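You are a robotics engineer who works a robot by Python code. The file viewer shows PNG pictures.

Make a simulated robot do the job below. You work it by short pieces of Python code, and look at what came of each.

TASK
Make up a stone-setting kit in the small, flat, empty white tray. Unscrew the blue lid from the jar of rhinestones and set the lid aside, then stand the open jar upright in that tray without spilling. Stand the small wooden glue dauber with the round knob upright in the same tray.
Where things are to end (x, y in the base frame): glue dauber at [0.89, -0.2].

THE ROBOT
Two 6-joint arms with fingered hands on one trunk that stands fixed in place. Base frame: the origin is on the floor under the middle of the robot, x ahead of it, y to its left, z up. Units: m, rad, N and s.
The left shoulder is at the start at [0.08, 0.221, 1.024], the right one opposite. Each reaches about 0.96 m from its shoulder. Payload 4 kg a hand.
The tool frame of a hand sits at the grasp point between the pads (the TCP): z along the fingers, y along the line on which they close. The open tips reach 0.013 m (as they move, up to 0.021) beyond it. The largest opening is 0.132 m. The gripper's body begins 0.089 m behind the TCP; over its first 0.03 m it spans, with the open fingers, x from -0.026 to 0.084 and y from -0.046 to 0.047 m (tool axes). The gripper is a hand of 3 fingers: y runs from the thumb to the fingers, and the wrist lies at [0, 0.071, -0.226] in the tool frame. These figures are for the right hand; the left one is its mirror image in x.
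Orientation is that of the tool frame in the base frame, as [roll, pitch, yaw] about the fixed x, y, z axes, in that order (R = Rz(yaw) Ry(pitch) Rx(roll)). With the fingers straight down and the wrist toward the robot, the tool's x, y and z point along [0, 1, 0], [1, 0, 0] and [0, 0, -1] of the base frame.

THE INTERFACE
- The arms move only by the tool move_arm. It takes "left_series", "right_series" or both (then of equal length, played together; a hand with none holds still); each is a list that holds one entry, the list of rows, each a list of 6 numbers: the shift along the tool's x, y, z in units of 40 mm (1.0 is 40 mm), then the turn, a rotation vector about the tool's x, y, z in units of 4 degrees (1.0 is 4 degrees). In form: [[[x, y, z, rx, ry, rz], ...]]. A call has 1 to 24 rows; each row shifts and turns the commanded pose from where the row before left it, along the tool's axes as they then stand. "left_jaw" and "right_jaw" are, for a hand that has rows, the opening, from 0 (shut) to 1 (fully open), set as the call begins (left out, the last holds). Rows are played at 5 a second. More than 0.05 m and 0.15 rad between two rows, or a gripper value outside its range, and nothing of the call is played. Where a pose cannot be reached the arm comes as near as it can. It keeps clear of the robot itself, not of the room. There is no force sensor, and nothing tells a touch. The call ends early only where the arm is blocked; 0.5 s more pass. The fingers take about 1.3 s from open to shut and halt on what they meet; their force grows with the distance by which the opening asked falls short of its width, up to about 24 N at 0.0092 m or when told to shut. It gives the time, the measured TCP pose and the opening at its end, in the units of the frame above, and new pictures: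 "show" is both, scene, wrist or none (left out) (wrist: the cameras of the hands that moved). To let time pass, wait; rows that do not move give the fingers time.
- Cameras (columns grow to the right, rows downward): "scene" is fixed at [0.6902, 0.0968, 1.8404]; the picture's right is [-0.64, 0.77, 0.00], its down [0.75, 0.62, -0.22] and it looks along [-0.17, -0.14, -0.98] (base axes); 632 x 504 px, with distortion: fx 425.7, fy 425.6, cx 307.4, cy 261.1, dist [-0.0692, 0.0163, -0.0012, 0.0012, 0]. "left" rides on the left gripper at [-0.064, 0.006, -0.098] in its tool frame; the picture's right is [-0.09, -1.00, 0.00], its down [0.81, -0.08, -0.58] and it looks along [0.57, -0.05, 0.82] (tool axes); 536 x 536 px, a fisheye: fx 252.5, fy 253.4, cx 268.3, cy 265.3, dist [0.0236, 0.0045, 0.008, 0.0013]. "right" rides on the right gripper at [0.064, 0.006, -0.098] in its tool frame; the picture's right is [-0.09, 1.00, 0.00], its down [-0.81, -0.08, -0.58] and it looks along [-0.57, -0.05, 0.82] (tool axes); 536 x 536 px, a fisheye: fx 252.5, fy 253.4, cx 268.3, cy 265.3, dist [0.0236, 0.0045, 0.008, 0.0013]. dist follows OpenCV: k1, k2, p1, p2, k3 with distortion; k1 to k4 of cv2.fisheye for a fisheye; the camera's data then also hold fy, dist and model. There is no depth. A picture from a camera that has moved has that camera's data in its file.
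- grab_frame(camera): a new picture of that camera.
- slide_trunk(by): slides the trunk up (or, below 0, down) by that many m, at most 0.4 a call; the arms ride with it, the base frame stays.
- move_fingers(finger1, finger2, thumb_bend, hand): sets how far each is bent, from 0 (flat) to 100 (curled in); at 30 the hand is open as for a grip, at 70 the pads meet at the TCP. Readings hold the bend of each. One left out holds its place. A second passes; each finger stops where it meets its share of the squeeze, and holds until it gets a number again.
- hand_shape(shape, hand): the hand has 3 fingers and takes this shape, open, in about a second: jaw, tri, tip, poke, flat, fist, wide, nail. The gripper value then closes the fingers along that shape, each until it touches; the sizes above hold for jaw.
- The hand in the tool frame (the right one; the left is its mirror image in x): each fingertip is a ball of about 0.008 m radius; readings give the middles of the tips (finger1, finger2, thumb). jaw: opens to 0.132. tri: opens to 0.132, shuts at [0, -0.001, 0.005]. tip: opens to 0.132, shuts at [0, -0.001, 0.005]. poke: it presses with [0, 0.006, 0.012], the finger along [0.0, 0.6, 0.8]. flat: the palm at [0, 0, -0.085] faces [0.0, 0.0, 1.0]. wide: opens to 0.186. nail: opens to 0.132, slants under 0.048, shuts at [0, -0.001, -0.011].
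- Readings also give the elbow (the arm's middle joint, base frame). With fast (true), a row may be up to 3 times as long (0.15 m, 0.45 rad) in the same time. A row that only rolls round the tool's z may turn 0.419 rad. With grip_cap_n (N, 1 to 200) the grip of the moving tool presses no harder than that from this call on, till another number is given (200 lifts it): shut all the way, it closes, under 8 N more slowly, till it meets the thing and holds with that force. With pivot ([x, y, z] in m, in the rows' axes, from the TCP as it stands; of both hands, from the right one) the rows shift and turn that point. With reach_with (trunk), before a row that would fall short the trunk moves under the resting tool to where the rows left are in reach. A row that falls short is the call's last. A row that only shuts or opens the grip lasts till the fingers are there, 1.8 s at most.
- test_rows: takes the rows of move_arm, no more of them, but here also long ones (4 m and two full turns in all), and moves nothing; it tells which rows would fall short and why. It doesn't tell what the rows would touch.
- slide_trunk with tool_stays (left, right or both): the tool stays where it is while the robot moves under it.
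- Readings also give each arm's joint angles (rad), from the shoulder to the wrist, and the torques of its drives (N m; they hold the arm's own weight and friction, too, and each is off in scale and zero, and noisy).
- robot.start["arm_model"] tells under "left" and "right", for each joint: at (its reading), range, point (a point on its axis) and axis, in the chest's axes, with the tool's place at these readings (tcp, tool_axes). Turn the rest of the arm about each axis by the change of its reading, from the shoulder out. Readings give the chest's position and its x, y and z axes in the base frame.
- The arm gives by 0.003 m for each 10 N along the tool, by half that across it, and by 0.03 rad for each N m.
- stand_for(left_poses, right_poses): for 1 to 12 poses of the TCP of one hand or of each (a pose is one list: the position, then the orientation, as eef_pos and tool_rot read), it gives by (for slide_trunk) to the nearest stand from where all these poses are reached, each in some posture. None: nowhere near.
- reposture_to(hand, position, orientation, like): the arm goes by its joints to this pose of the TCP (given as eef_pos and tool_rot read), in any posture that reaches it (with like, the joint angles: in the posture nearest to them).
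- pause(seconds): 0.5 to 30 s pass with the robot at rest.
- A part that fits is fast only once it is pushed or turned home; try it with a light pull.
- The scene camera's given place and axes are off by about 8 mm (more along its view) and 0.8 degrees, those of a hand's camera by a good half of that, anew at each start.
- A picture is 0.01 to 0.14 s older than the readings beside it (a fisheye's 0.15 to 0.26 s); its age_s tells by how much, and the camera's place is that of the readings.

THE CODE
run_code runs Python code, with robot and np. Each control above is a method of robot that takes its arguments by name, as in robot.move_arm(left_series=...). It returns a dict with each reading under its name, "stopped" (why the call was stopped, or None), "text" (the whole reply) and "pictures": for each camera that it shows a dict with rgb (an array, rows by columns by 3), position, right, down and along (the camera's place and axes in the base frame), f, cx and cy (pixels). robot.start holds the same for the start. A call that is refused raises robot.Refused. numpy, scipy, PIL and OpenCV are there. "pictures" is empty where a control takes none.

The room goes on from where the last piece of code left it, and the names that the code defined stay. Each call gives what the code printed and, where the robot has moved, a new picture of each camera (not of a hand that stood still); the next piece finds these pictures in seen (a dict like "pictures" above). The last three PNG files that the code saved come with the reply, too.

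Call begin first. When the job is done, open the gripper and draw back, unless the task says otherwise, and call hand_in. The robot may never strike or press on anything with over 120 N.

Request:
begin()

```text
The code runs in /workdir/runs/start0.
clock: 0.0
left_eef_pos: [0.4466, 0.5985, 0.4635]
left_tool_rot: [2.779, -0.351, 1.634]
left_finger_gap: 0.132
left_shape: jaw
left_bend: [30.0, 30.0, 30.0]
left_fingertips: [[-0.0118, 0.0738, 0.0051], [0.0122, 0.0737, 0.0052], [0.0006, -0.0753, 0.0041]]
left_joint angles: [0.691, 0.218, 0.0, 1.522, -0.485, -1.796, -0.663]
left_joint torques: [-0.13, 13.54, 0.87, 7.56, -0.26, 0.26, 0.03]
left_elbow: [0.1691, 0.2949, 0.6652]
right_eef_pos: [0.2758, -0.1962, 1.0967]
right_tool_rot: [-3.139, 0.001, 1.572]
right_finger_gap: 0.1318
right_shape: jaw
right_bend: [30.0, 30.0, 30.0]
right_fingertips: [[0.0117, 0.0743, 0.0057], [-0.0118, 0.0736, 0.0057], [0.0002, -0.0753, 0.0036]]
right_joint angles: [-0.091, 1.396, 0.0, 2.185, -0.065, 2.005, 0.042]
right_joint torques: [0.08, 16.76, -0.3, -2.25, 0.0, -0.45, -0.11]
right_elbow: [0.4522, -0.1849, 0.9966]
trunk travel left (down, up): [-0.276, 0.564]
chest position: [0.0038, 0.0019, 1.0248]
chest axes: [[1.0, 0.0, -0.0025], [0.0, 1.0, -0.0008], [0.0025, 0.0008, 1.0]]
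at 0 s; pictures: scene, right, left
```

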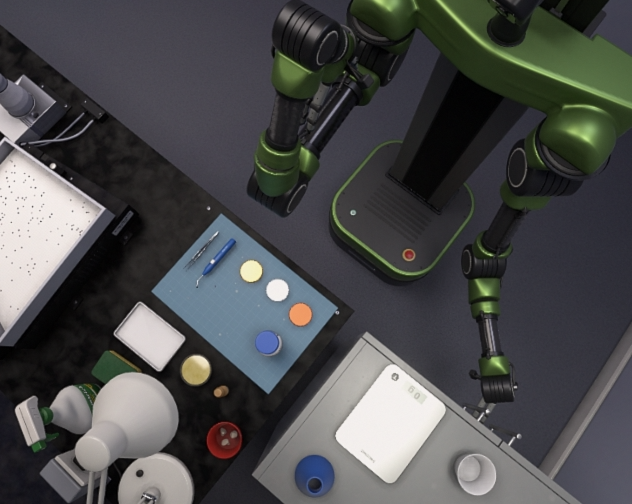

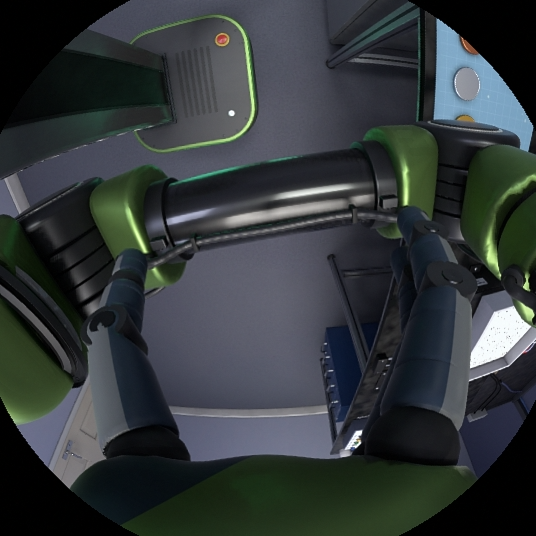

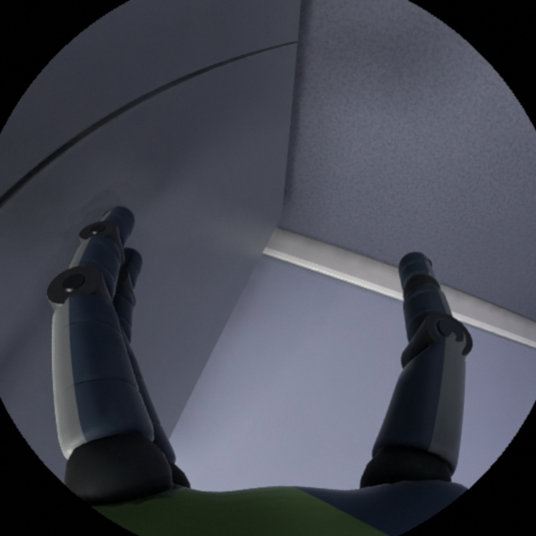

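```python
import numpy as np, cv2, json
from PIL import Image
S=robot.start
print(S.keys())
print(S['arm_model'])
p=S['pictures']['scene']
print({k:v for k,v in p.items() if k!='rgb'})
for c in ['left','right']: print({k:v for k,v in S['pictures'][c].items() if k!='rgb'})
im=Image.fromarray(p['rgb'])
im.crop((80,190,380,504)).resize((1200,1256),Image.LANCZOS).save('a.png')
im.resize((1264,1008),Image.LANCZOS).save('b.png')
print([m for m in dir(robot) if not m.startswith('_')])
```

```text
dict_keys(['stopped', 'text', 'clock', 'left_eef_pos', 'left_tool_rot', 'left_finger_gap', 'left_shape', 'left_bend', 'left_fingertips', 'left_joint angles', 'left_joint torques', 'left_elbow', 'right_eef_pos', 'right_tool_rot', 'right_finger_gap', 'right_shape', 'right_bend', 'right_fingertips', 'right_joint angles', 'right_joint torques', 'right_elbow', 'trunk travel left (down, up)', 'chest position', 'chest axes', 'pictures', 'arm_model'])
{'left': {'at': [0.6915, 0.21852, 0.0, 1.52245, -0.48538, -1.79647, -0.66357], 'range': [[-1.8675, 1.8675], [-1.15192, 2.16421], [0.0, 0.0], [0.03491, 2.56563], [-2.86234, 2.86234], [-2.00713, 2.00713], [-3.00197, 3.00197]], 'point': [[0.0771, 0.2199, 0.1041], [0.0774, 0.22, 0.0005], [0.0965, 0.2356, -0.1092], [0.1695, 0.2958, -0.357], [0.2576, 0.3687, -0.3756], [0.434, 0.5148, -0.3356], [0.4098, 0.5361, -0.3978]], 'axis': [[-0.0025, -0.0008, 1.0], [0.6378, -0.7702, 0.001], [0.0, 0.0, 0.0], [0.6378, -0.7702, 0.001], [-0.7587, -0.6284, -0.1719], [0.6262, -0.6305, -0.4587], [0.3451, -0.3035, 0.8882]], 'slides': [False, False, False, False, False, False, False], 'tcp': [0.4438, 0.5969, -0.5571], 'tool_axes': [[-0.0626, 0.9367, 0.3444], [0.9392, -0.0615, 0.3378], [0.3376, 0.3446, -0.8759]]}, 'right': {'at': [-0.09128, 1.39557, 0.0, 2.18585, -0.06493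, 2.00521, 0.04259], 'range': [[-1.8675, 1.8675], [-1.15192, 2.16421], [0.0, 0.0], [0.03491, 2.56563], [-2.86234, 2.86234], [-2.00713, 2.00713], [-3.00197, 3.00197]], 'point': [[0.0771, -0.2218, 0.1038], [0.0774, -0.2217, 0.0002], [0.1878, -0.2116, -0.0192], [0.4518, -0.1874, -0.0269], [0.4393, -0.1886, 0.0883], [0.3401, -0.1978, 0.2985], [0.2953, -0.1977, 0.2447]], 'axis': [[0.0025, 0.0008, -1.0], [0.0912, -0.9958, -0.0006], [0.0, 0.0, 0.0], [0.0912, -0.9958, -0.0006], [-0.4263, -0.0396, 0.9037], [0.0326, -0.9991, -0.0283], [-0.6406, 0.0008, -0.7678]], 'slides': [False, False, False, False, False, False, False], 'tcp': [0.2701, -0.1976, 0.0727], 'tool_axes': [[0.0001, 1.0, 0.001], [1.0, -0.0001, 0.0028], [0.0028, 0.001, -1.0]]}}
{'position': array([0.6902, 0.0968, 1.8404]), 'right': array([-0.6367,  0.7711,  0.    ]), 'down': array([ 0.7522,  0.6212, -0.2197]), 'along': array([-0.1694, -0.1399, -0.9756]), 'f': 425.7, 'cx': 307.4, 'cy': 261.1, 'fy': 425.6, 'dist': array([-0.0692,  0.0163, -0.0012,  0.0012,  0.    ]), 'model': 'radial', 'age_s': 0.09}
{'position': array([0.4221, 0.5049, 0.5283]), 'right': array([-0.9313, -0.0266, -0.3633]), 'down': array([-0.3126,  0.5704,  0.7596]), 'along': array([ 0.187 ,  0.821 , -0.5395]), 'f': 252.5, 'cx': 268.3, 'cy': 265.3, 'fy': 253.4, 'dist': array([0.0236, 0.0045, 0.008 , 0.0013]), 'model': 'fisheye', 'age_s': 0.178}
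{'position': array([ 0.2814, -0.1316,  1.1933]), 'right': array([ 0.9956, -0.0939, -0.0013]), 'down': array([-0.076 , -0.8135,  0.5767]), 'along': array([-0.0552, -0.574 , -0.817 ]), 'f': 252.5, 'cx': 268.3, 'cy': 265.3, 'fy': 253.4, 'dist': array([0.0236, 0.0045, 0.008 , 0.0013]), 'model': 'fisheye', 'age_s': 0.193}
['Refused', 'start']
at 0 s; pictures: a.png, b.png
```

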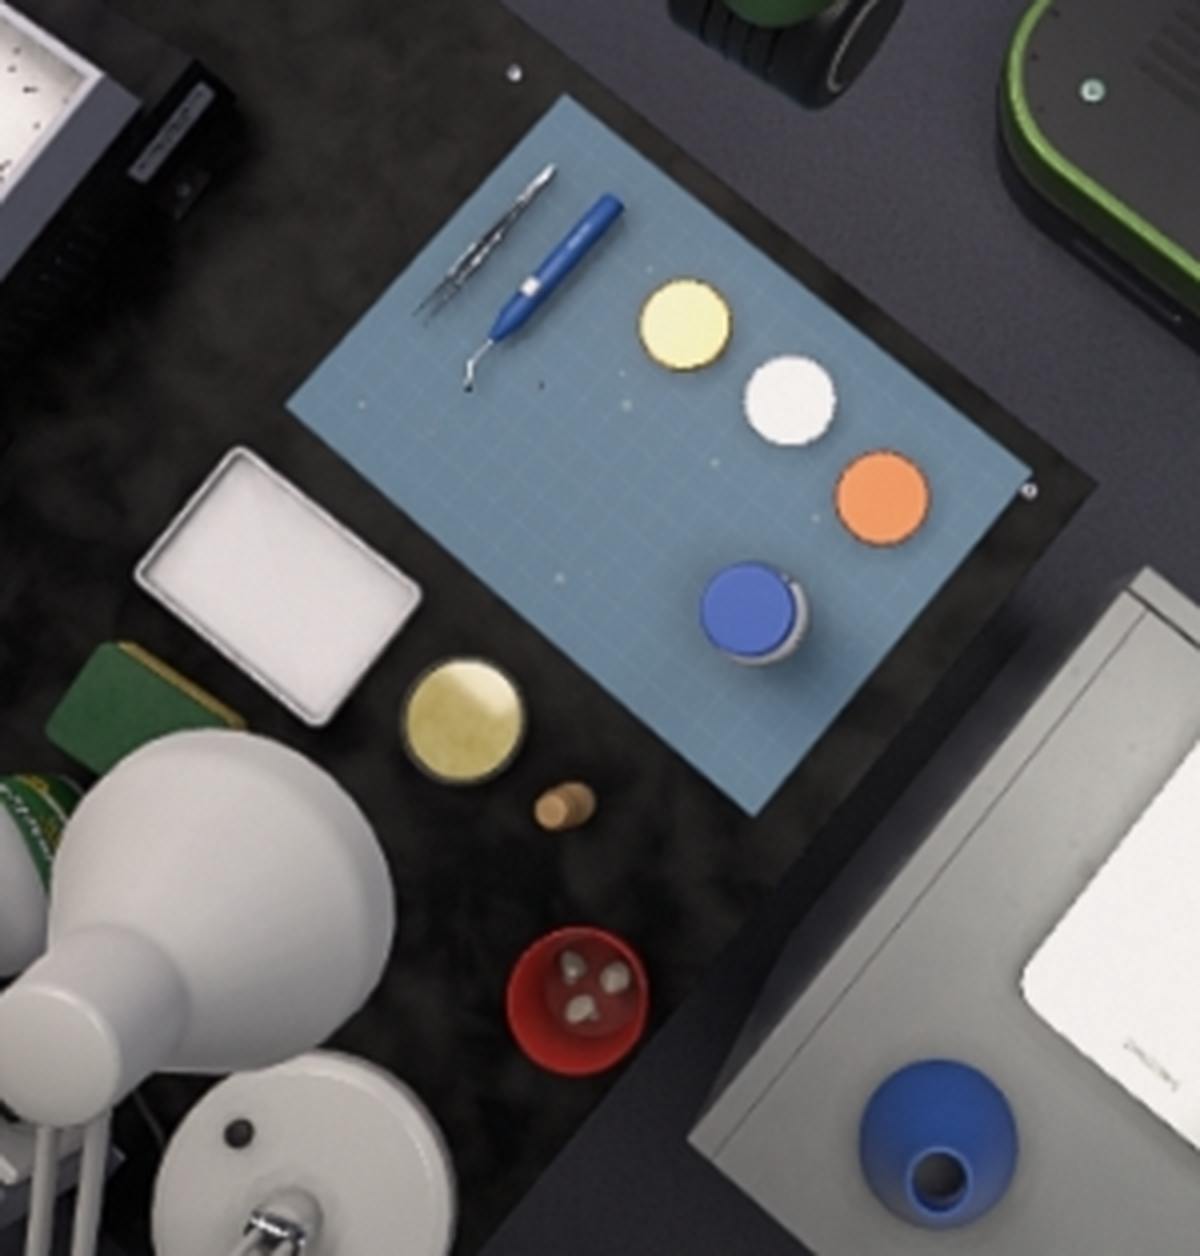

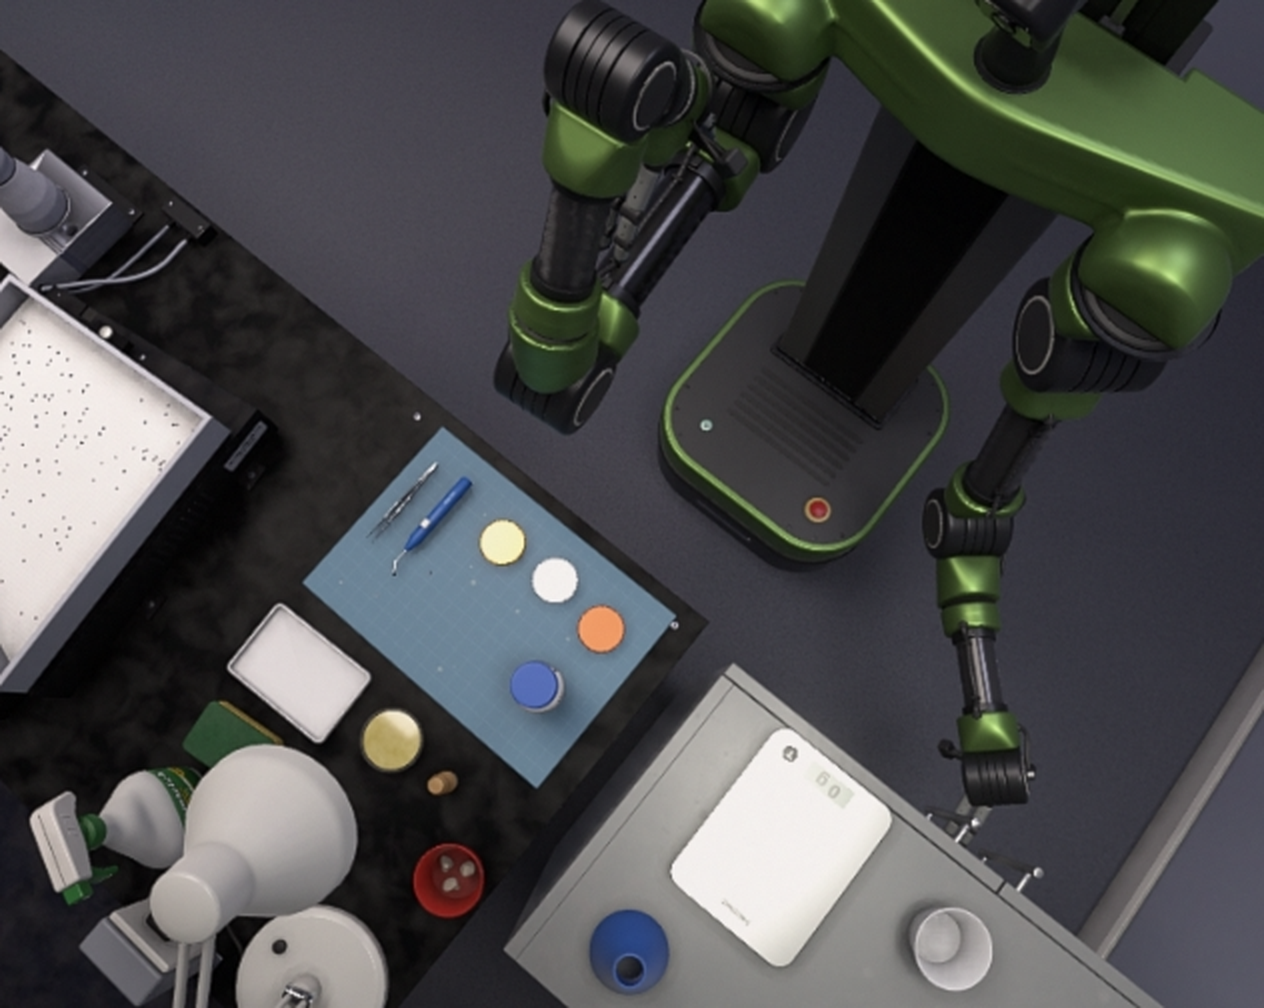

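```python
from scipy.spatial.transform import Rotation as Rot
def ray(p,u,v):
    K=np.array([[p['f'],0,p['cx']],[0,p['fy'],p['cy']],[0,0,1.]])
    pt=np.array([[[u,v]]],float)
    if p['model']=='fisheye':
        x=(u-p['cx'])/p['f']; y=(v-p['cy'])/p['fy']; td=np.hypot(x,y); k=p['dist']; t=td
        for i in range(20):
            f=t*(1+k[0]*t**2+k[1]*t**4+k[2]*t**6+k[3]*t**8)-td
            df=1+3*k[0]*t**2+5*k[1]*t**4+7*k[2]*t**6+9*k[3]*t**8
            t-=f/df
        s=np.sin(t)/max(td,1e-9); c=np.array([x*s,y*s,np.cos(t)])
    else:
        x,y=cv2.undistortPoints(pt,K,np.array(p['dist'],float))[0,0]; c=np.array([x,y,1.])
    d=c[0]*np.array(p['right'])+c[1]*np.array(p['down'])+c[2]*np.array(p['along'])
    return np.array(p['position']),d/np.linalg.norm(d)
def onz(p,u,v,z):
    o,d=ray(p,u,v); return o+d*(z-o[2])/d[2]
def proj(p,X):
    X=np.atleast_2d(np.array(X,float))-np.array(p['position'])
    c=np.stack([X@np.array(p['right']),X@np.array(p['down']),X@np.array(p['along'])],1)
    if p['model']=='fisheye':
        r=np.hypot(c[:,0],c[:,1]); t=np.arctan2(r,c[:,2]); k=p['dist']
        td=t*(1+k[0]*t**2+k[1]*t**4+k[2]*t**6+k[3]*t**8)
        return np.stack([p['cx']+p['f']*td*c[:,0]/r,p['cy']+p['fy']*td*c[:,1]/r],1)
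    K=np.array([[p['f'],0,p['cx']],[0,p['fy'],p['cy']],[0,0,1.]])
    return cv2.projectPoints(c,np.zeros(3),np.zeros(3),K,np.array(p['dist'],float))[0][:,0]
def tri(obs):
    A=np.zeros((3,3));b=np.zeros(3);rs=[]
    for p,u,v in obs:
        o,d=ray(p,u,v);M=np.eye(3)-np.outer(d,d);A+=M;b+=M@o;rs.append((o,M))
    X=np.linalg.solve(A,b)
    return X,[float(np.linalg.norm(M@(X-o))) for o,M in rs]
np.set_printoptions(precision=4,suppress=True,linewidth=160)
P0=S['pictures']['scene']
pts={'lid':(748,608),'tray':(278,586),'trayA':(240,446),'trayB':(423,594),'trayC':(318,727),'trayD':(133,573),'daub':(570,803),'dish':(463,720),'red':(578,1000),'orange':(882,498),'white':(790,400),'yellow':(685,325),'corner':(1098,484),'matA':(566,94),'matB':(1033,471),'matC':(753,817),'matD':(286,405),'lamp':(222,900),'lampbase':(305,1205),'cab':(1146,568),'cab2':(688,1139)}
for k,(u,v) in pts.items():
    print(k,[onz(P0,80+u/4-.375,190+v/4-.375,z) for z in (0.7,0.8,0.9)])
```

```text
lid [array([ 0.7292, -0.0109,  0.7   ]), array([ 0.7257, -0.0014,  0.8   ]), array([0.7223, 0.008 , 0.9   ])]
tray [array([ 0.9206, -0.2621,  0.7   ]), array([ 0.9004, -0.2307,  0.8   ]), array([ 0.8802, -0.1992,  0.9   ])]
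trayA [array([ 0.8694, -0.3478,  0.7   ]), array([ 0.8537, -0.3088,  0.8   ]), array([ 0.838 , -0.2698,  0.9   ])]
trayB [array([ 0.8612, -0.1833,  0.7   ]), array([ 0.8462, -0.1588,  0.8   ]), array([ 0.8312, -0.1342,  0.9   ])]
trayC [array([ 0.9701, -0.1781,  0.7   ]), array([ 0.9456, -0.154 ,  0.8   ]), array([ 0.921 , -0.1299,  0.9   ])]
trayD [array([ 0.9786, -0.3443,  0.7   ]), array([ 0.9533, -0.3056,  0.8   ]), array([ 0.928 , -0.2669,  0.9   ])]
daub [array([ 0.8985, -0.0184,  0.7   ]), array([ 0.8803, -0.0083,  0.8   ]), array([0.862 , 0.0018, 0.9   ])]
dish [array([ 0.9045, -0.1075,  0.7   ]), array([ 0.8857, -0.0896,  0.8   ]), array([ 0.8669, -0.0717,  0.9   ])]
red [array([0.9869, 0.0665, 0.7   ]), array([0.9609, 0.0691, 0.8   ]), array([0.9349, 0.0718, 0.9   ])]
orange [array([0.6167, 0.0109, 0.7   ]), array([0.6232, 0.0184, 0.8   ]), array([0.6296, 0.0259, 0.9   ])]
white [array([ 0.6055, -0.0795,  0.7   ]), array([ 0.6129, -0.0641,  0.8   ]), array([ 0.6203, -0.0486,  0.9   ])]
yellow [array([ 0.6118, -0.1685,  0.7   ]), array([ 0.6187, -0.1453,  0.8   ]), array([ 0.6256, -0.122 ,  0.9   ])]
corner [array([0.5174, 0.1165, 0.7   ]), array([0.5326, 0.1148, 0.8   ]), array([0.5477, 0.113 , 0.9   ])]
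matA [array([ 0.5404, -0.3435,  0.7   ]), array([ 0.5535, -0.3049,  0.8   ]), array([ 0.5667, -0.2663,  0.9   ])]
matB [array([0.5383, 0.0774, 0.7   ]), array([0.5516, 0.0791, 0.8   ]), array([0.565 , 0.0808, 0.9   ])]
matC [array([0.8288, 0.0786, 0.7   ]), array([0.8167, 0.0802, 0.8   ]), array([0.8045, 0.0818, 0.9   ])]
matD [array([ 0.8286, -0.3428,  0.7   ]), array([ 0.8164, -0.3043,  0.8   ]), array([ 0.8043, -0.2657,  0.9   ])]
lamp [array([ 1.0915, -0.1513,  0.7   ]), array([ 1.0563, -0.1295,  0.8   ]), array([ 1.0211, -0.1078,  0.9   ])]
lampbase [array([1.1924, 0.0166, 0.7   ]), array([1.1484, 0.0236, 0.8   ]), array([1.1043, 0.0307, 0.9   ])]
cab [array([0.541 , 0.1758, 0.7   ]), array([0.5541, 0.1688, 0.8   ]), array([0.5672, 0.1619, 0.9   ])]
cab2 [array([1.0053, 0.1749, 0.7   ]), array([0.9777, 0.1681, 0.8   ]), array([0.9501, 0.1612, 0.9   ])]
at 0 s; pictures: none, as the robot has not moved
```

```python
AM=S['arm_model']
st=dict(S)
def Rrpy(r): return Rot.from_euler('xyz',r).as_matrix()
def rpy(R): return Rot.from_matrix(R).as_euler('xyz')
def pose(h,s=None):
    s=s or st
    return np.array(s[h+'_eef_pos'],float),Rrpy(s[h+'_tool_rot'])
def fk(h,q,chest=None):
    m=AM[h]; chest=np.array(st['chest position']) if chest is None else np.array(chest)
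    R=np.array(S['chest axes']).T; t=chest.copy(); pts=[];axs=[]
    for i in range(7):
        p=np.array(m['point'][i]); a=np.array(m['axis'][i])
        pts.append(R@p+t); axs.append(R@a)
        if np.linalg.norm(a)>0:
            Ri=Rot.from_rotvec(a/np.linalg.norm(a)*(q[i]-m['at'][i])).as_matrix()
            t=t+R@(p-Ri@p); R=R@Ri
    return R@np.array(m['tcp'])+t, R@np.array(m['tool_axes']).T, np.array(pts), np.array(axs)
for h in ['left','right']:
    p,R,pts_,ax=fk(h,S[h+'_joint angles']); print(p,pose(h)[0],Rot.from_matrix(R.T@pose(h)[1]).magnitude()); print(pts_)
from scipy.optimize import least_squares
IDX=[0,1,3,4,5,6]
def ik(h,p,R,q0,chest=None):
    rg=np.array(AM[h]['range'])[IDX]; q=np.clip(np.array(q0,float)[IDX],rg[:,0]+1e-3,rg[:,1]-1e-3)
    for it in range(60):
        qq=np.zeros(7);qq[IDX]=q
        pp,RR,pt,ax=fk(h,qq,chest)
        e=np.r_[p-pp,0.3*Rot.from_matrix(R@RR.T).as_rotvec()]
        if np.linalg.norm(e)<1e-4: break
        J=np.array([np.r_[np.cross(ax[i],pp-pt[i]),0.3*ax[i]] for i in IDX]).T
        dq=np.linalg.solve(J.T@J+1e-4*np.eye(6),J.T@e)
        dq*=min(1,0.4/np.abs(dq).max())
        q=np.clip(q+dq,rg[:,0],rg[:,1])
    qq=np.zeros(7);qq[IDX]=q
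    return qq,np.linalg.norm(e)
def ikall(h,p,R,chest=None,n=16):
    rg=np.array(AM[h]['range']); rs=np.random.RandomState(0); out=[]
    for i in range(n):
        q0=rs.uniform(rg[:,0],rg[:,1]); q0[0]=0;q0[1]=0.7;q0[3]=1.2
        q,e=ik(h,np.array(p,float),R,q0,chest)
        if e<1e-3 and all(np.abs(q-o).max()>0.05 for o in out): out.append(q)
    return out
def mark(p,Xs,box=None,sc=3,name='a.png',col=(255,0,0)):
    img=p['rgb']; 
    if box is None: box=(0,0,img.shape[1],img.shape[0])
    im=np.array(Image.fromarray(img).crop(box).resize(((box[2]-box[0])*sc,(box[3]-box[1])*sc),Image.LANCZOS))
    if Xs is not None and len(Xs):
        for u,v in proj(p,Xs):
            cv2.circle(im,(int(round((u+.5-box[0])*sc-.5)),int(round((v+.5-box[1])*sc-.5))),2,col,-1)
    Image.fromarray(im).save(name); return im
p,R=pose('left'); tips=[p+R@np.array(t) for t in S['left_fingertips']]; print(np.array(tips))
mark(P0,np.vstack([tips,fk('left',S['left_joint angles'])[2]]),(400,260,600,500),5)
```

```text
[0.4462 0.598  0.4657] [0.4466 0.5985 0.4635] 0.0029025817300000856
[[0.0812 0.2219 1.1285]
 [0.0812 0.2219 1.0249]
 [0.1    0.2374 0.9152]
 [0.1723 0.2973 0.6671]
 [0.2604 0.3701 0.6481]
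 [0.437  0.5161 0.6873]
 [0.4126 0.5374 0.6251]]
[ 0.2741 -0.1956  1.0972] [ 0.2758 -0.1962  1.0967] 0.0029960178900622016
[[ 0.0812 -0.2198  1.1286]
 [ 0.0812 -0.2198  1.025 ]
 [ 0.1916 -0.2097  1.0053]
 [ 0.4556 -0.1856  0.9971]
 [ 0.4434 -0.1867  1.1123]
 [ 0.3448 -0.1957  1.3228]
 [ 0.2998 -0.1957  1.2692]]
[[0.5184 0.5846 0.4795]
 [0.5169 0.6071 0.4877]
 [0.3771 0.6052 0.435 ]]
at 0 s; pictures: a.png
```

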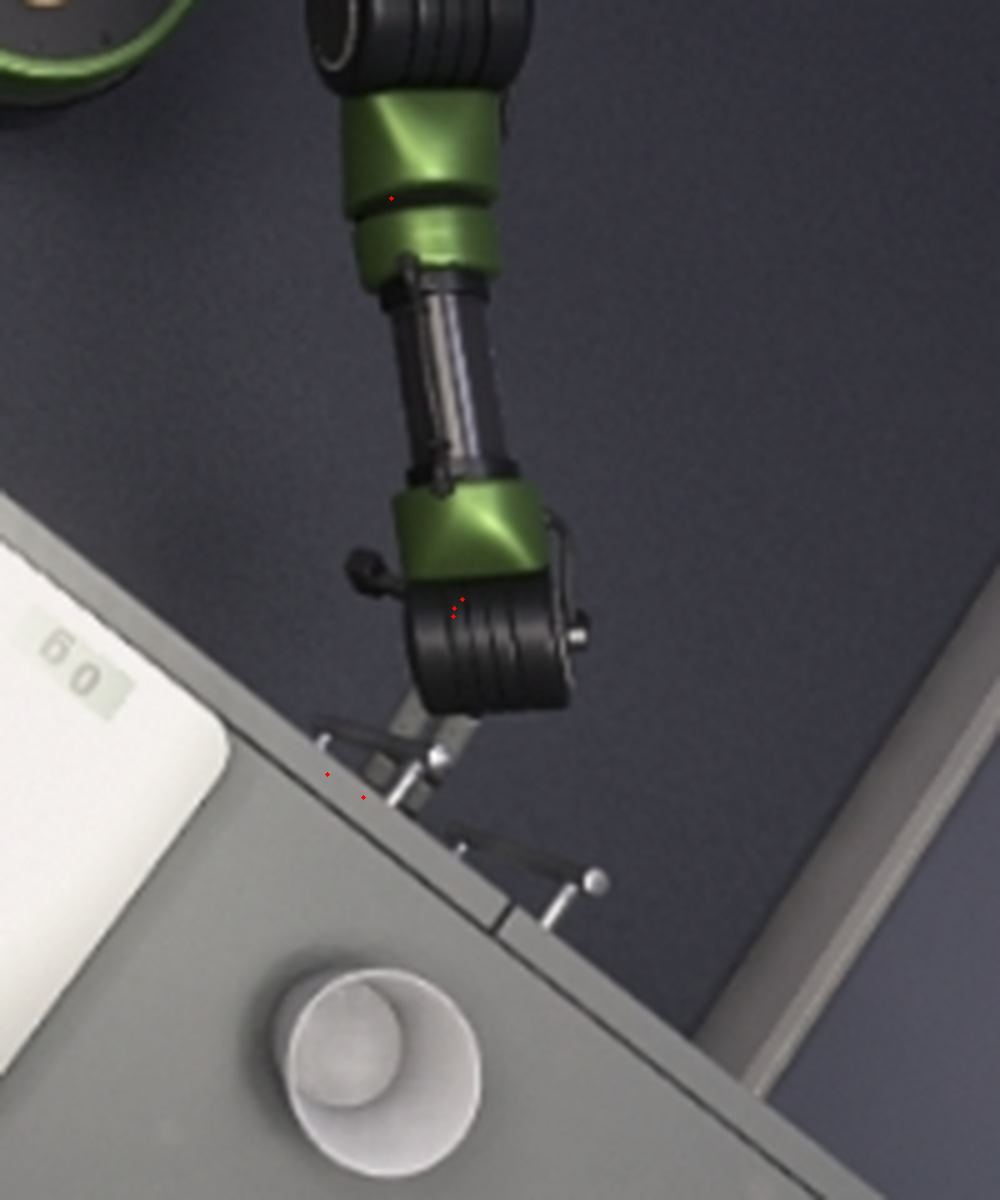

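```python
def upd(r):
    global st
    for k,v in r.items():
        if k!='pictures': st[k]=v
    if r.get('stopped'): print('STOPPED:',r['stopped'])
    return r
def rows_for(p0,R0,wps,step=0.03,rstep=0.12):
    rows=[];p=np.array(p0,float);R=R0
    for wp in wps:
        p1=np.array(wp[0],float);R1=R if wp[1] is None else wp[1]
        rv=Rot.from_matrix(R.T@R1).as_rotvec()
        n=max(1,int(np.ceil(np.linalg.norm(p1-p)/step-1e-6)),int(np.ceil(np.linalg.norm(rv)/rstep-1e-6)))
        d=(p1-p)/n; dR=Rot.from_rotvec(rv/n).as_matrix()
        for i in range(n):
            rows.append([float(x) for x in np.r_[R.T@d/0.04,np.degrees(rv/n)/4]]); p=p+d; R=R@dR
    return rows
def report(h):
    p,R=pose(h); print(h,'p',p,'rpy',np.array(st[h+'_tool_rot']),'gap',st[h+'_finger_gap'],'q',np.array(st[h+'_joint angles']),'elbow',np.array(st[h+'_elbow']),'chest',st['chest position'][2])
def play(h,rows,jaw=None,**kw):
    r=None
    for i in range(0,len(rows),24):
        a={h+'_series':[rows[i:i+24]]}
        if jaw is not None: a[h+'_jaw']=jaw
        r=upd(robot.move_arm(**a,**kw))
        if r['stopped']: print(r['text'][:600]); break
    return r
def go(h,p,R=None,step=0.03,rstep=0.12,jaw=None,via=(),quiet=False,**kw):
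    p0,R0=pose(h)
    r=play(h,rows_for(p0,R0,list(via)+[(p,R)],step,rstep),jaw,**kw)
    if not quiet:
        report(h); p1,R1=pose(h); print('  err',p1-np.array(p),'' if R is None else np.degrees(Rot.from_matrix(R1@R.T).as_rotvec()))
    return r
def sim(h,wps,q0=None,p0=None,R0=None,chest=None,every=2,step=0.03):
    if p0 is None: p0,R0=pose(h)
    q=np.array(st[h+'_joint angles']) if q0 is None else q0
    p=p0.copy();R=R0.copy(); rows=rows_for(p0,R0,wps,step)
    for i,r in enumerate(rows):
        r=np.array(r);p=p+R@r[:3]*0.04;R=R@Rot.from_rotvec(np.radians(r[3:]*4)).as_matrix()
        q,e=ik(h,p,R,q,chest);pt=fk(h,q,chest)[2]
        if i%every==0 or i==len(rows)-1 or e>1e-3: print(i,np.round(p,3),'q',np.round(q[IDX],2),'el',np.round(pt[3],2),'wr',np.round(pt[5],2),'ERR %.3f'%e if e>1e-3 else '')
    return q
p,R=pose('left')
sim('left',[([0.33,0.58,0.47],R)],every=1)
r=robot.test_rows(left_series=[rows_for(p,R,[([0.33,0.58,0.47],R)])]); print(r['text'])
```

```text
0 [0.417 0.594 0.465] q [ 0.72  0.15  1.61 -0.49 -1.8  -0.7 ] el [0.15 0.28 0.66] wr [0.41 0.51 0.69] 
1 [0.388 0.589 0.467] q [ 0.76  0.09  1.69 -0.49 -1.8  -0.75] el [0.13 0.27 0.65] wr [0.38 0.51 0.69] 
2 [0.359 0.585 0.468] q [ 0.81  0.02  1.77 -0.49 -1.79 -0.79] el [0.11 0.26 0.65] wr [0.35 0.5  0.69] 
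3 [0.33 0.58 0.47] q [ 0.86 -0.04  1.84 -0.49 -1.78 -0.84] el [0.1  0.24 0.65] wr [0.32 0.5  0.69] 
every row is in reach
left fingertips at the last pose, as now bent (base frame): [[0.401, 0.565, 0.487], [0.4, 0.587, 0.495], [0.26, 0.585, 0.442]]
at 0 s; pictures: scene
```

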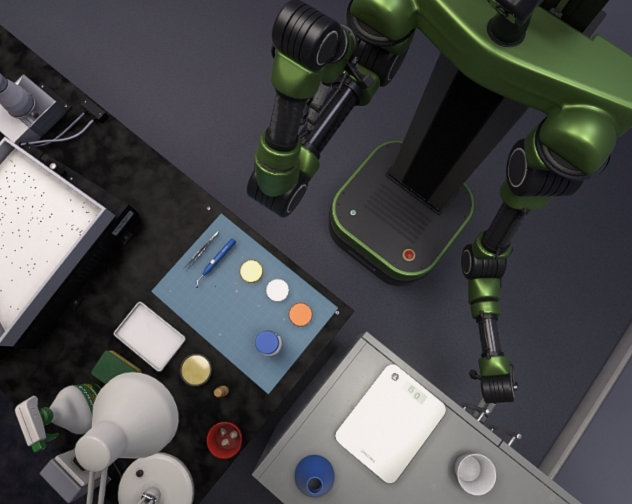

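```python
p,R=pose('left')
go('left',[0.33,0.58,0.47],R)
r=upd(robot.slide_trunk(by=0.25)); print(r['text'])
```

```text
left p [0.328  0.5768 0.4725] rpy [ 2.78  -0.349  1.635] gap 0.132 q [ 0.853 -0.04   0.     1.859 -0.492 -1.791 -0.845] elbow [0.0955 0.2388 0.6482] chest 1.0248
  err [-0.002  -0.0032  0.0025] [-0.1178  0.0464  0.0769]
clock: 5.8
left_eef_pos: [0.3291, 0.5763, 0.7214]
left_tool_rot: [2.78, -0.349, 1.635]
left_finger_gap: 0.132
left_shape: jaw
left_bend: [30.0, 30.0, 30.0]
left_fingertips: [[-0.0118, 0.0738, 0.0051], [0.0122, 0.0737, 0.0052], [0.0006, -0.0753, 0.0041]]
left_joint angles: [0.853, -0.042, 0.0, 1.864, -0.492, -1.796, -0.846]
left_joint torques: [-0.11, 8.98, 0.89, 7.76, -0.29, 0.2, -0.01]
left_elbow: [0.096, 0.2381, 0.8977]
right_eef_pos: [0.2756, -0.1966, 1.3455]
right_tool_rot: [-3.137, 0.003, 1.572]
right_finger_gap: 0.1318
right_shape: jaw
right_bend: [30.0, 30.0, 30.0]
right_fingertips: [[0.0117, 0.0743, 0.0057], [-0.0118, 0.0736, 0.0057], [0.0002, -0.0753, 0.0036]]
right_joint angles: [-0.091, 1.398, 0.0, 2.182, -0.063, 2.005, 0.042]
right_joint torques: [-0.05, 16.76, -0.78, -2.48, -0.05, -0.55, -0.05]
right_elbow: [0.4565, -0.1848, 1.2443]
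trunk travel left (down, up): [-0.526, 0.314]
chest position: [0.0031, 0.0014, 1.2717]
chest axes: [[1.0, 0.0, -0.0023], [0.0, 1.0, -0.0006], [0.0023, 0.0006, 1.0]]
at 6 s; pictures: scene, right, left
```

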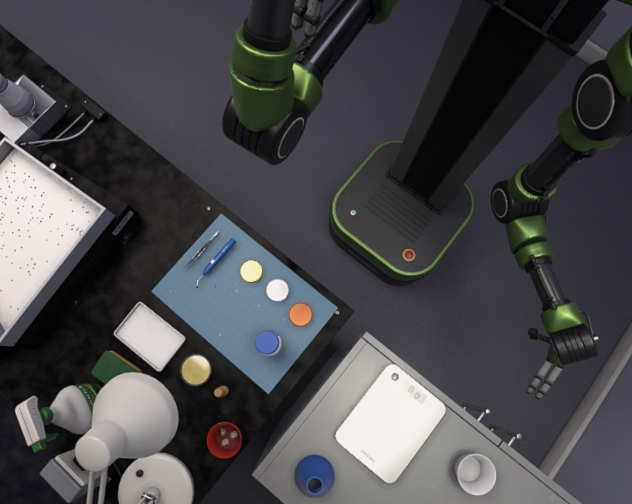

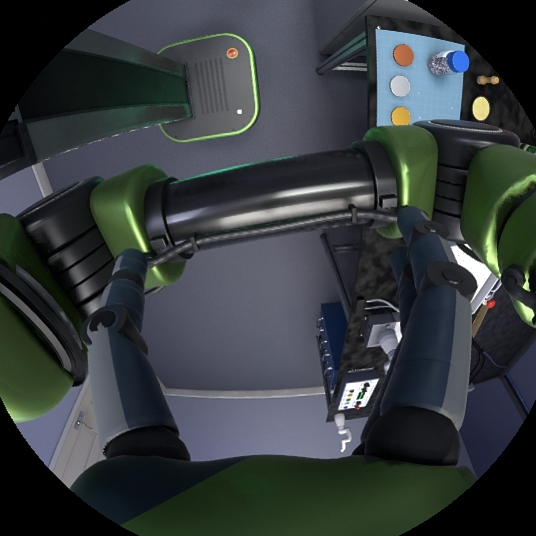

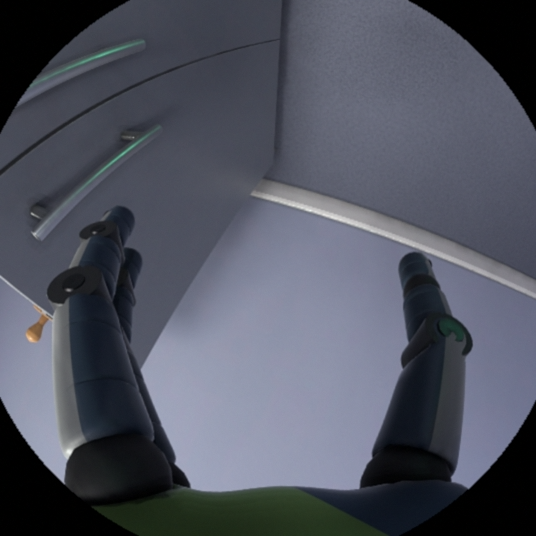

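```python
def Rside(h,yaw,pitch,roll=0):
    # tool z heads at yaw (deg), pitched down by pitch (deg); camera on top
    y,pt=np.radians([yaw,pitch])
    z=np.array([np.cos(y)*np.cos(pt),np.sin(y)*np.cos(pt),-np.sin(pt)])
    lft=np.array([-np.sin(y),np.cos(y),0])
    yy=-lft if h=='right' else lft
    R=np.array([np.cross(yy,z),yy,z]).T
    return R@Rot.from_euler('z',roll,degrees=True).as_matrix()
mark(seen['right'],None,(350,0,536,140),6,'a.png')
mark(seen['left'],None,(0,260,120,380),6,'b.png')
PR0=seen['right']; PL0=seen['left']
for h,p,R in [('right',[0.55,-0.25,1.12],Rside('right',0,20)),('right',[0.6,-0.15,1.0],Rside('right',10,15)),('right',[0.725,0,0.84],Rside('right',20,15)),('right',[0.9,-0.26,0.84],Rside('right',0,15)),('left',[0.55,0.2,1.1],Rside('left',-20,20))]:
    print(h,p)
    for q in ikall(h,p,R): print('   ',q[IDX],fk(h,q)[2][3],fk(h,q)[2][5])
```

```text
right [0.55, -0.25, 1.12]
    [ 0.3717  0.1464  2.5409  1.0374 -1.6144  1.3982] [ 0.1664 -0.2538  0.9064] [ 0.338  -0.3207  1.1971]
    [ 0.3717  0.1469  2.5411 -2.1042  1.6148 -1.7428] [ 0.1666 -0.2539  0.9064] [ 0.3381 -0.3207  1.1973]
right [0.6, -0.15, 1.0]
    [ 0.1165 -0.0577  2.2326  1.0626 -1.2461  0.9178] [ 0.0966 -0.2222  0.8953] [ 0.3976 -0.2574  1.0584]
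    [ 0.1167 -0.0573  2.2328 -2.0789  1.2468 -2.2236] [ 0.0968 -0.2222  0.8953] [ 0.3977 -0.2575  1.0585]
right [0.725, 0, 0.84]
    [-0.1695  0.2428  1.3845  1.2754 -0.9259  0.3968] [ 0.2056 -0.1989  0.917 ] [ 0.5444 -0.1409  0.8984]
    [-0.1692  0.2431  1.3846 -1.8664  0.9264 -2.7446] [ 0.2057 -0.1989  0.917 ] [ 0.5445 -0.141   0.8985]
right [0.9, -0.26, 0.84]
    [ 0.1814  0.8144  0.4365  1.5761 -0.872  -0.081 ] [ 0.3744 -0.2742  1.0421] [ 0.6821 -0.3306  0.8985]
left [0.55, 0.2, 1.1]
    [ 0.3796  0.1715  2.4039  1.3329 -1.7344  1.2301] [0.1747 0.259  0.9089] [0.3748 0.3389 1.1771]
    [ 0.38    0.1717  2.4036 -1.8083  1.7345 -1.9115] [0.1748 0.259  0.9089] [0.3749 0.3389 1.1771]
at 6 s; pictures: a.png, b.png
```

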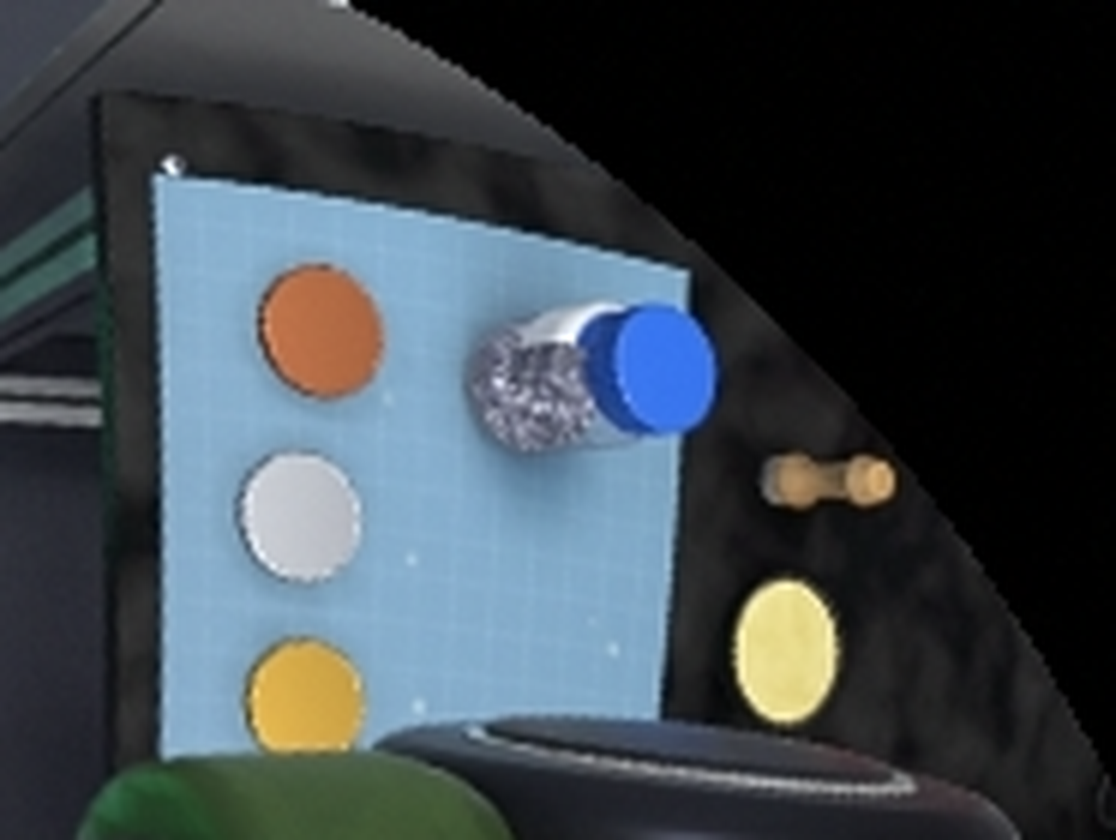

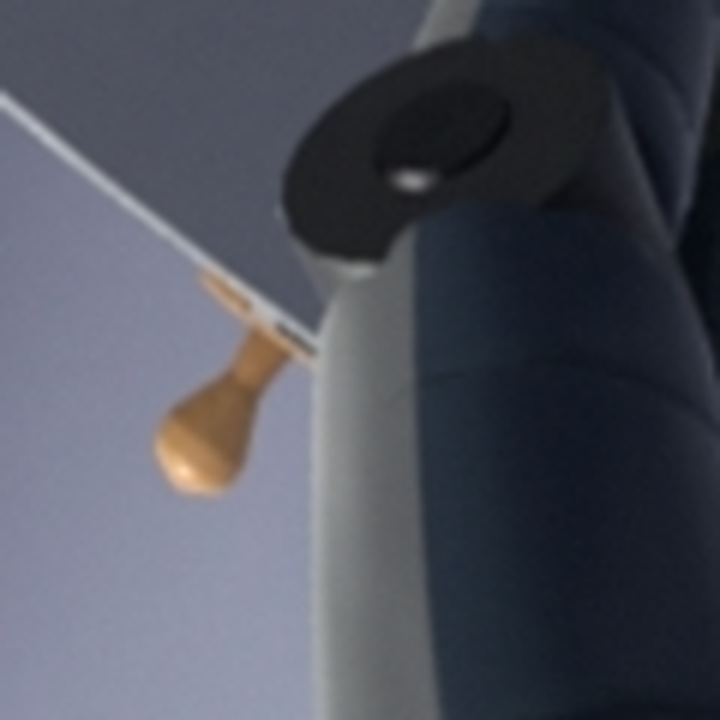

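```python
def sc(u,v): return (P0,80+u/4-.375,190+v/4-.375)
def cr(p,box,s): return lambda u,v:(p,box[0]+(u+.5)/s-.5,box[1]+(v+.5)/s-.5)
c1=cr(PR0,(350,0),6)
for n,a,b in [('lid',(748,608),(665,369)),('orange',(882,498),(322,331)),('white',(790,400),(302,516)),('corner',(1098,484),(100,95)),('matB',(1033,471),(154,174)),('matC',(753,817),(690,270)),('dish',(463,720),(786,651)),('knob',(552,812),(877,480))]:
    print(n,tri([sc(*a),c1(*b)]))
```

```text
lid (array([0.7246, 0.0026, 0.89  ]), [0.0048217968121692795, 0.004821796812169348])
orange (array([0.6247, 0.0135, 0.7917]), [0.004688451559248045, 0.004688451559248041])
white (array([ 0.614 , -0.0687,  0.7945]), [0.004082195302705315, 0.0040821953027051945])
corner (array([0.5332, 0.1097, 0.7811]), [0.006420283122813508, 0.006420283122813625])
matB (array([0.5527, 0.0744, 0.7874]), [0.005252795046938013, 0.005252795046937869])
matC (array([0.8205, 0.0755, 0.7859]), [0.004921913744851406, 0.004921913744851388])
dish (array([ 0.8877, -0.0941,  0.7967]), [0.004033600137070246, 0.004033600137070266])
knob (array([ 0.8831, -0.012 ,  0.8494]), [0.004436289626916308, 0.004436289626916317])
at 6 s; pictures: none, as the robot has not moved
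```

```python
Rv=Rside('right',0,15); pv=[0.56,-0.25,1.12]
qs=ikall('right',pv,Rv); print(qs)
q=[x for x in qs if x[5]<0][0]
try:
    r=upd(robot.reposture_to(hand='right',position=pv,orientation=[float(x) for x in rpy(Rv)],like=[float(x) for x in q])); print(r['text'])
except robot.Refused as e: print('refused',e)
```

```text
[array([ 0.3663,  0.0984,  0.    ,  2.5132,  1.0488, -1.509 ,  1.2779]), array([ 0.3665,  0.0988,  0.    ,  2.5137, -2.0929,  1.5097, -1.8631])]
refused it found no way there; nothing moved
at 6 s; pictures: scene
```

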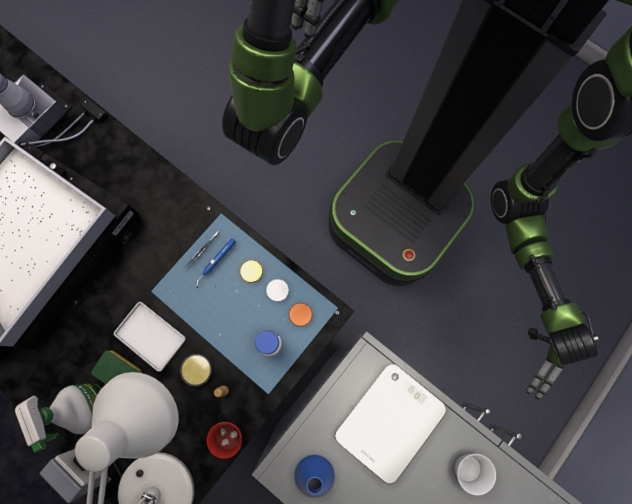

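```python
q0=np.array(st['right_joint angles']); q1=q.copy()
def jline(h,qa,qb,n=10):
    for t in np.linspace(0,1,n+1):
        qq=qa+(qb-qa)*t; p,R,pt,ax=fk(h,qq); print(round(t,2),np.round(qq[IDX],2),'tcp',np.round(p,3),'z',np.round(R[:,2],2),'el',np.round(pt[3],2),'wr',np.round(pt[5],2))
jline('right',q0,q1)
qm=np.array([0.3,0.2,0,2.0,0.3,0.5,0.6]); print()
jline('right',q0,qm,6); print(); jline('right',qm,q1,6)
```

```text
0.0 [-0.09  1.4   2.18 -0.06  2.    0.04] tcp [ 0.274 -0.196  1.345] z [-0. -0. -1.] el [ 0.45 -0.19  1.24] wr [ 0.34 -0.2   1.57]
0.1 [-0.05  1.27  2.22  0.05  1.65  0.17] tcp [ 0.211 -0.24   1.36 ] z [-0.42 -0.16 -0.89] el [ 0.45 -0.2   1.2 ] wr [ 0.37 -0.21  1.53]
0.2 [0.   1.14 2.25 0.16 1.3  0.29] tcp [ 0.177 -0.283  1.41 ] z [-0.74 -0.32 -0.59] el [ 0.44 -0.22  1.15] wr [ 0.39 -0.22  1.49]
0.3 [0.05 1.01 2.28 0.27 0.95 0.41] tcp [ 0.186 -0.321  1.476] z [-0.87 -0.47 -0.16] el [ 0.42 -0.24  1.1 ] wr [ 0.4  -0.24  1.45]
0.4 [0.09 0.88 2.31 0.38 0.6  0.54] tcp [ 0.239 -0.348  1.533] z [-0.77 -0.57  0.28] el [ 0.39 -0.25  1.06] wr [ 0.41 -0.25  1.41]
0.5 [0.14 0.75 2.35 0.49 0.25 0.66] tcp [ 0.327 -0.363  1.56 ] z [-0.47 -0.61  0.64] el [ 0.36 -0.26  1.02] wr [ 0.41 -0.27  1.36]
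0.6 [ 0.18  0.62  2.38  0.6  -0.1   0.78] tcp [ 0.429 -0.363  1.543] z [-0.04 -0.59  0.81] el [ 0.32 -0.27  0.99] wr [ 0.41 -0.28  1.32]
0.7 [ 0.23  0.49  2.41  0.72 -0.45  0.91] tcp [ 0.522 -0.348  1.477] z [ 0.41 -0.5   0.76] el [ 0.28 -0.27  0.96] wr [ 0.4  -0.29  1.28]
0.8 [ 0.27  0.36  2.45  0.83 -0.81  1.03] tcp [ 0.583 -0.321  1.372] z [ 0.78 -0.36  0.52] el [ 0.24 -0.27  0.93] wr [ 0.38 -0.31  1.24]
0.9 [ 0.32  0.23  2.48  0.94 -1.16  1.15] tcp [ 0.597 -0.286  1.246] z [ 0.97 -0.18  0.15] el [ 0.2  -0.26  0.92] wr [ 0.37 -0.31  1.21]
1.0 [ 0.37  0.1   2.51  1.05 -1.51  1.28] tcp [ 0.56 -0.25  1.12] z [ 0.97  0.   -0.26] el [ 0.15 -0.25  0.9 ] wr [ 0.34 -0.32  1.18]

0.0 [-0.09  1.4   2.18 -0.06  2.    0.04] tcp [ 0.274 -0.196  1.345] z [-0. -0. -1.] el [ 0.45 -0.19  1.24] wr [ 0.34 -0.2   1.57]
0.17 [-0.03  1.2   2.15 -0.    1.75  0.13] tcp [ 0.243 -0.228  1.347] z [-0.46 -0.1  -0.88] el [ 0.44 -0.21  1.17] wr [ 0.41 -0.21  1.51]
0.33 [0.04 1.   2.12 0.06 1.5  0.23] tcp [ 0.237 -0.26   1.373] z [-0.82 -0.16 -0.56] el [ 0.42 -0.23  1.1 ] wr [ 0.46 -0.24  1.44]
0.5 [0.1  0.8  2.09 0.12 1.25 0.32] tcp [ 0.265 -0.296  1.403] z [-0.97 -0.21 -0.11] el [ 0.37 -0.25  1.04] wr [ 0.5  -0.26  1.36]
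0.67 [0.17 0.6  2.06 0.18 1.   0.41] tcp [ 0.327 -0.34   1.413] z [-0.9  -0.28  0.34] el [ 0.32 -0.26  0.98] wr [ 0.51 -0.29  1.27]
0.83 [0.23 0.4  2.03 0.24 0.75 0.51] tcp [ 0.407 -0.393  1.38 ] z [-0.62 -0.39  0.68] el [ 0.26 -0.26  0.94] wr [ 0.5  -0.32  1.18]
1.0 [0.3 0.2 2.  0.3 0.5 0.6] tcp [ 0.48  -0.448  1.293] z [-0.24 -0.55  0.8 ] el [ 0.19 -0.25  0.91] wr [ 0.47 -0.34  1.08]

0.0 [0.3 0.2 2.  0.3 0.5 0.6] tcp [ 0.48  -0.448  1.293] z [-0.24 -0.55  0.8 ] el [ 0.19 -0.25  0.91] wr [ 0.47 -0.34  1.08]
0.17 [0.31 0.18 2.09 0.42 0.17 0.71] tcp [ 0.53  -0.467  1.285] z [ 0.07 -0.69  0.72] el [ 0.18 -0.25  0.91] wr [ 0.45 -0.34  1.1 ]
0.33 [ 0.32  0.17  2.17  0.55 -0.17  0.83] tcp [ 0.575 -0.459  1.264] z [ 0.38 -0.72  0.58] el [ 0.17 -0.25  0.91] wr [ 0.43 -0.34  1.12]
0.5 [ 0.33  0.15  2.26  0.67 -0.5   0.94] tcp [ 0.607 -0.424  1.234] z [ 0.66 -0.63  0.4 ] el [ 0.17 -0.25  0.91] wr [ 0.41 -0.34  1.13]
0.67 [ 0.34  0.13  2.34  0.8  -0.84  1.05] tcp [ 0.618 -0.371  1.199] z [ 0.87 -0.45  0.19] el [ 0.16 -0.25  0.91] wr [ 0.39 -0.33  1.15]
0.83 [ 0.36  0.12  2.43  0.92 -1.17  1.16] tcp [ 0.602 -0.308  1.161] z [ 0.97 -0.22 -0.03] el [ 0.16 -0.25  0.9 ] wr [ 0.37 -0.33  1.16]
1.0 [ 0.37  0.1   2.51  1.05 -1.51  1.28] tcp [ 0.56 -0.25  1.12] z [ 0.97  0.   -0.26] el [ 0.15 -0.25  0.9 ] wr [ 0.34 -0.32  1.18]
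at 6 s; pictures: none, as the robot has not moved
```

```python
def repq(h,qq):
    p,R,_,_=fk(h,qq)
    try:
        r=upd(robot.reposture_to(hand=h,position=[float(x) for x in p],orientation=[float(x) for x in rpy(R)],like=[float(x) for x in qq])); report(h); return True
    except robot.Refused as e: print('refused',e); return False
qa=np.array([0.12,0.7,0,1.95,0.1,1.25,0.3]); qm=np.array([0.2,0.2,0,2.05,0.4,0.1,0.6])
jline('right',q0,qa,3);jline('right',qa,qm,3);jline('right',qm,q1,3)
for qq in (qa,qm,q1):
    if not repq('right',qq): break
```

```text
0.0 [-0.09  1.4   2.18 -0.06  2.    0.04] tcp [ 0.274 -0.196  1.345] z [-0. -0. -1.] el [ 0.45 -0.19  1.24] wr [ 0.34 -0.2   1.57]
0.33 [-0.02  1.17  2.1  -0.01  1.75  0.13] tcp [ 0.254 -0.227  1.35 ] z [-0.53 -0.09 -0.84] el [ 0.44 -0.21  1.16] wr [ 0.43 -0.21  1.5 ]
0.67 [0.05 0.93 2.03 0.05 1.5  0.21] tcp [ 0.269 -0.259  1.376] z [-0.9  -0.13 -0.42] el [ 0.4  -0.24  1.08] wr [ 0.5  -0.24  1.41]
1.0 [0.12 0.7  1.95 0.1  1.25 0.3 ] tcp [ 0.328 -0.301  1.39 ] z [-0.98 -0.17  0.12] el [ 0.35 -0.25  1.01] wr [ 0.54 -0.28  1.29]
0.0 [0.12 0.7  1.95 0.1  1.25 0.3 ] tcp [ 0.328 -0.301  1.39 ] z [-0.98 -0.17  0.12] el [ 0.35 -0.25  1.01] wr [ 0.54 -0.28  1.29]
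0.33 [0.15 0.53 1.98 0.2  0.87 0.4 ] tcp [ 0.395 -0.346  1.409] z [-0.76 -0.33  0.56] el [ 0.3  -0.25  0.97] wr [ 0.53 -0.29  1.22]
0.67 [0.17 0.37 2.02 0.3  0.48 0.5 ] tcp [ 0.488 -0.386  1.375] z [-0.33 -0.5   0.8 ] el [ 0.25 -0.25  0.94] wr [ 0.51 -0.29  1.16]
1.0 [0.2  0.2  2.05 0.4  0.1  0.6 ] tcp [ 0.575 -0.407  1.282] z [ 0.17 -0.62  0.77] el [ 0.19 -0.24  0.91] wr [ 0.47 -0.3   1.1 ]
0.0 [0.2  0.2  2.05 0.4  0.1  0.6 ] tcp [ 0.575 -0.407  1.282] z [ 0.17 -0.62  0.77] el [ 0.19 -0.24  0.91] wr [ 0.47 -0.3   1.1 ]
0.33 [ 0.26  0.17  2.2   0.62 -0.44  0.83] tcp [ 0.624 -0.397  1.24 ] z [ 0.63 -0.61  0.48] el [ 0.18 -0.25  0.91] wr [ 0.43 -0.31  1.13]
0.67 [ 0.31  0.13  2.36  0.83 -0.97  1.05] tcp [ 0.624 -0.33   1.183] z [ 0.93 -0.34  0.12] el [ 0.16 -0.25  0.91] wr [ 0.39 -0.32  1.15]
1.0 [ 0.37  0.1   2.51  1.05 -1.51  1.28] tcp [ 0.56 -0.25  1.12] z [ 0.97  0.   -0.26] el [ 0.15 -0.25  0.9 ] wr [ 0.34 -0.32  1.18]
refused it found no way there; nothing moved
at 6 s; pictures: scene
```

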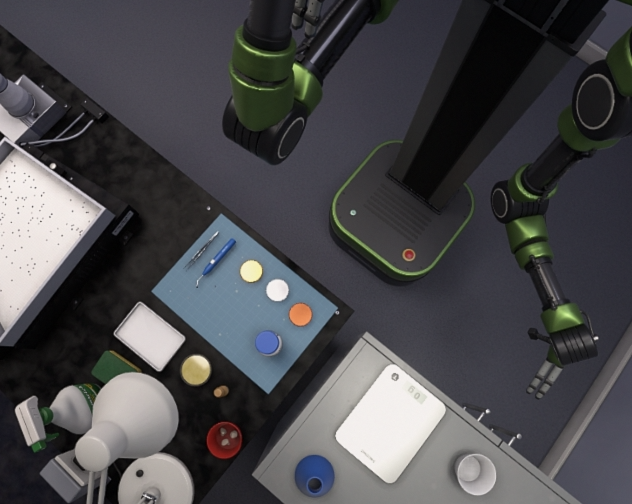

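```python
def jwps(h,qa,qb,n=8):
    return [fk(h,qa+(qb-qa)*t)[:2] for t in np.linspace(0,1,n+1)[1:]]
p,R=pose('right')
rows=rows_for(p,R,jwps('right',q0,qa,6)); print(len(rows))
print(robot.test_rows(right_series=[rows])['text'])
```

```text
18
every row is in reach
right fingertips at the last pose, as now bent (base frame): [[0.313, -0.303, 1.316], [0.318, -0.326, 1.32], [0.33, -0.288, 1.464]]
at 6 s; pictures: scene
```

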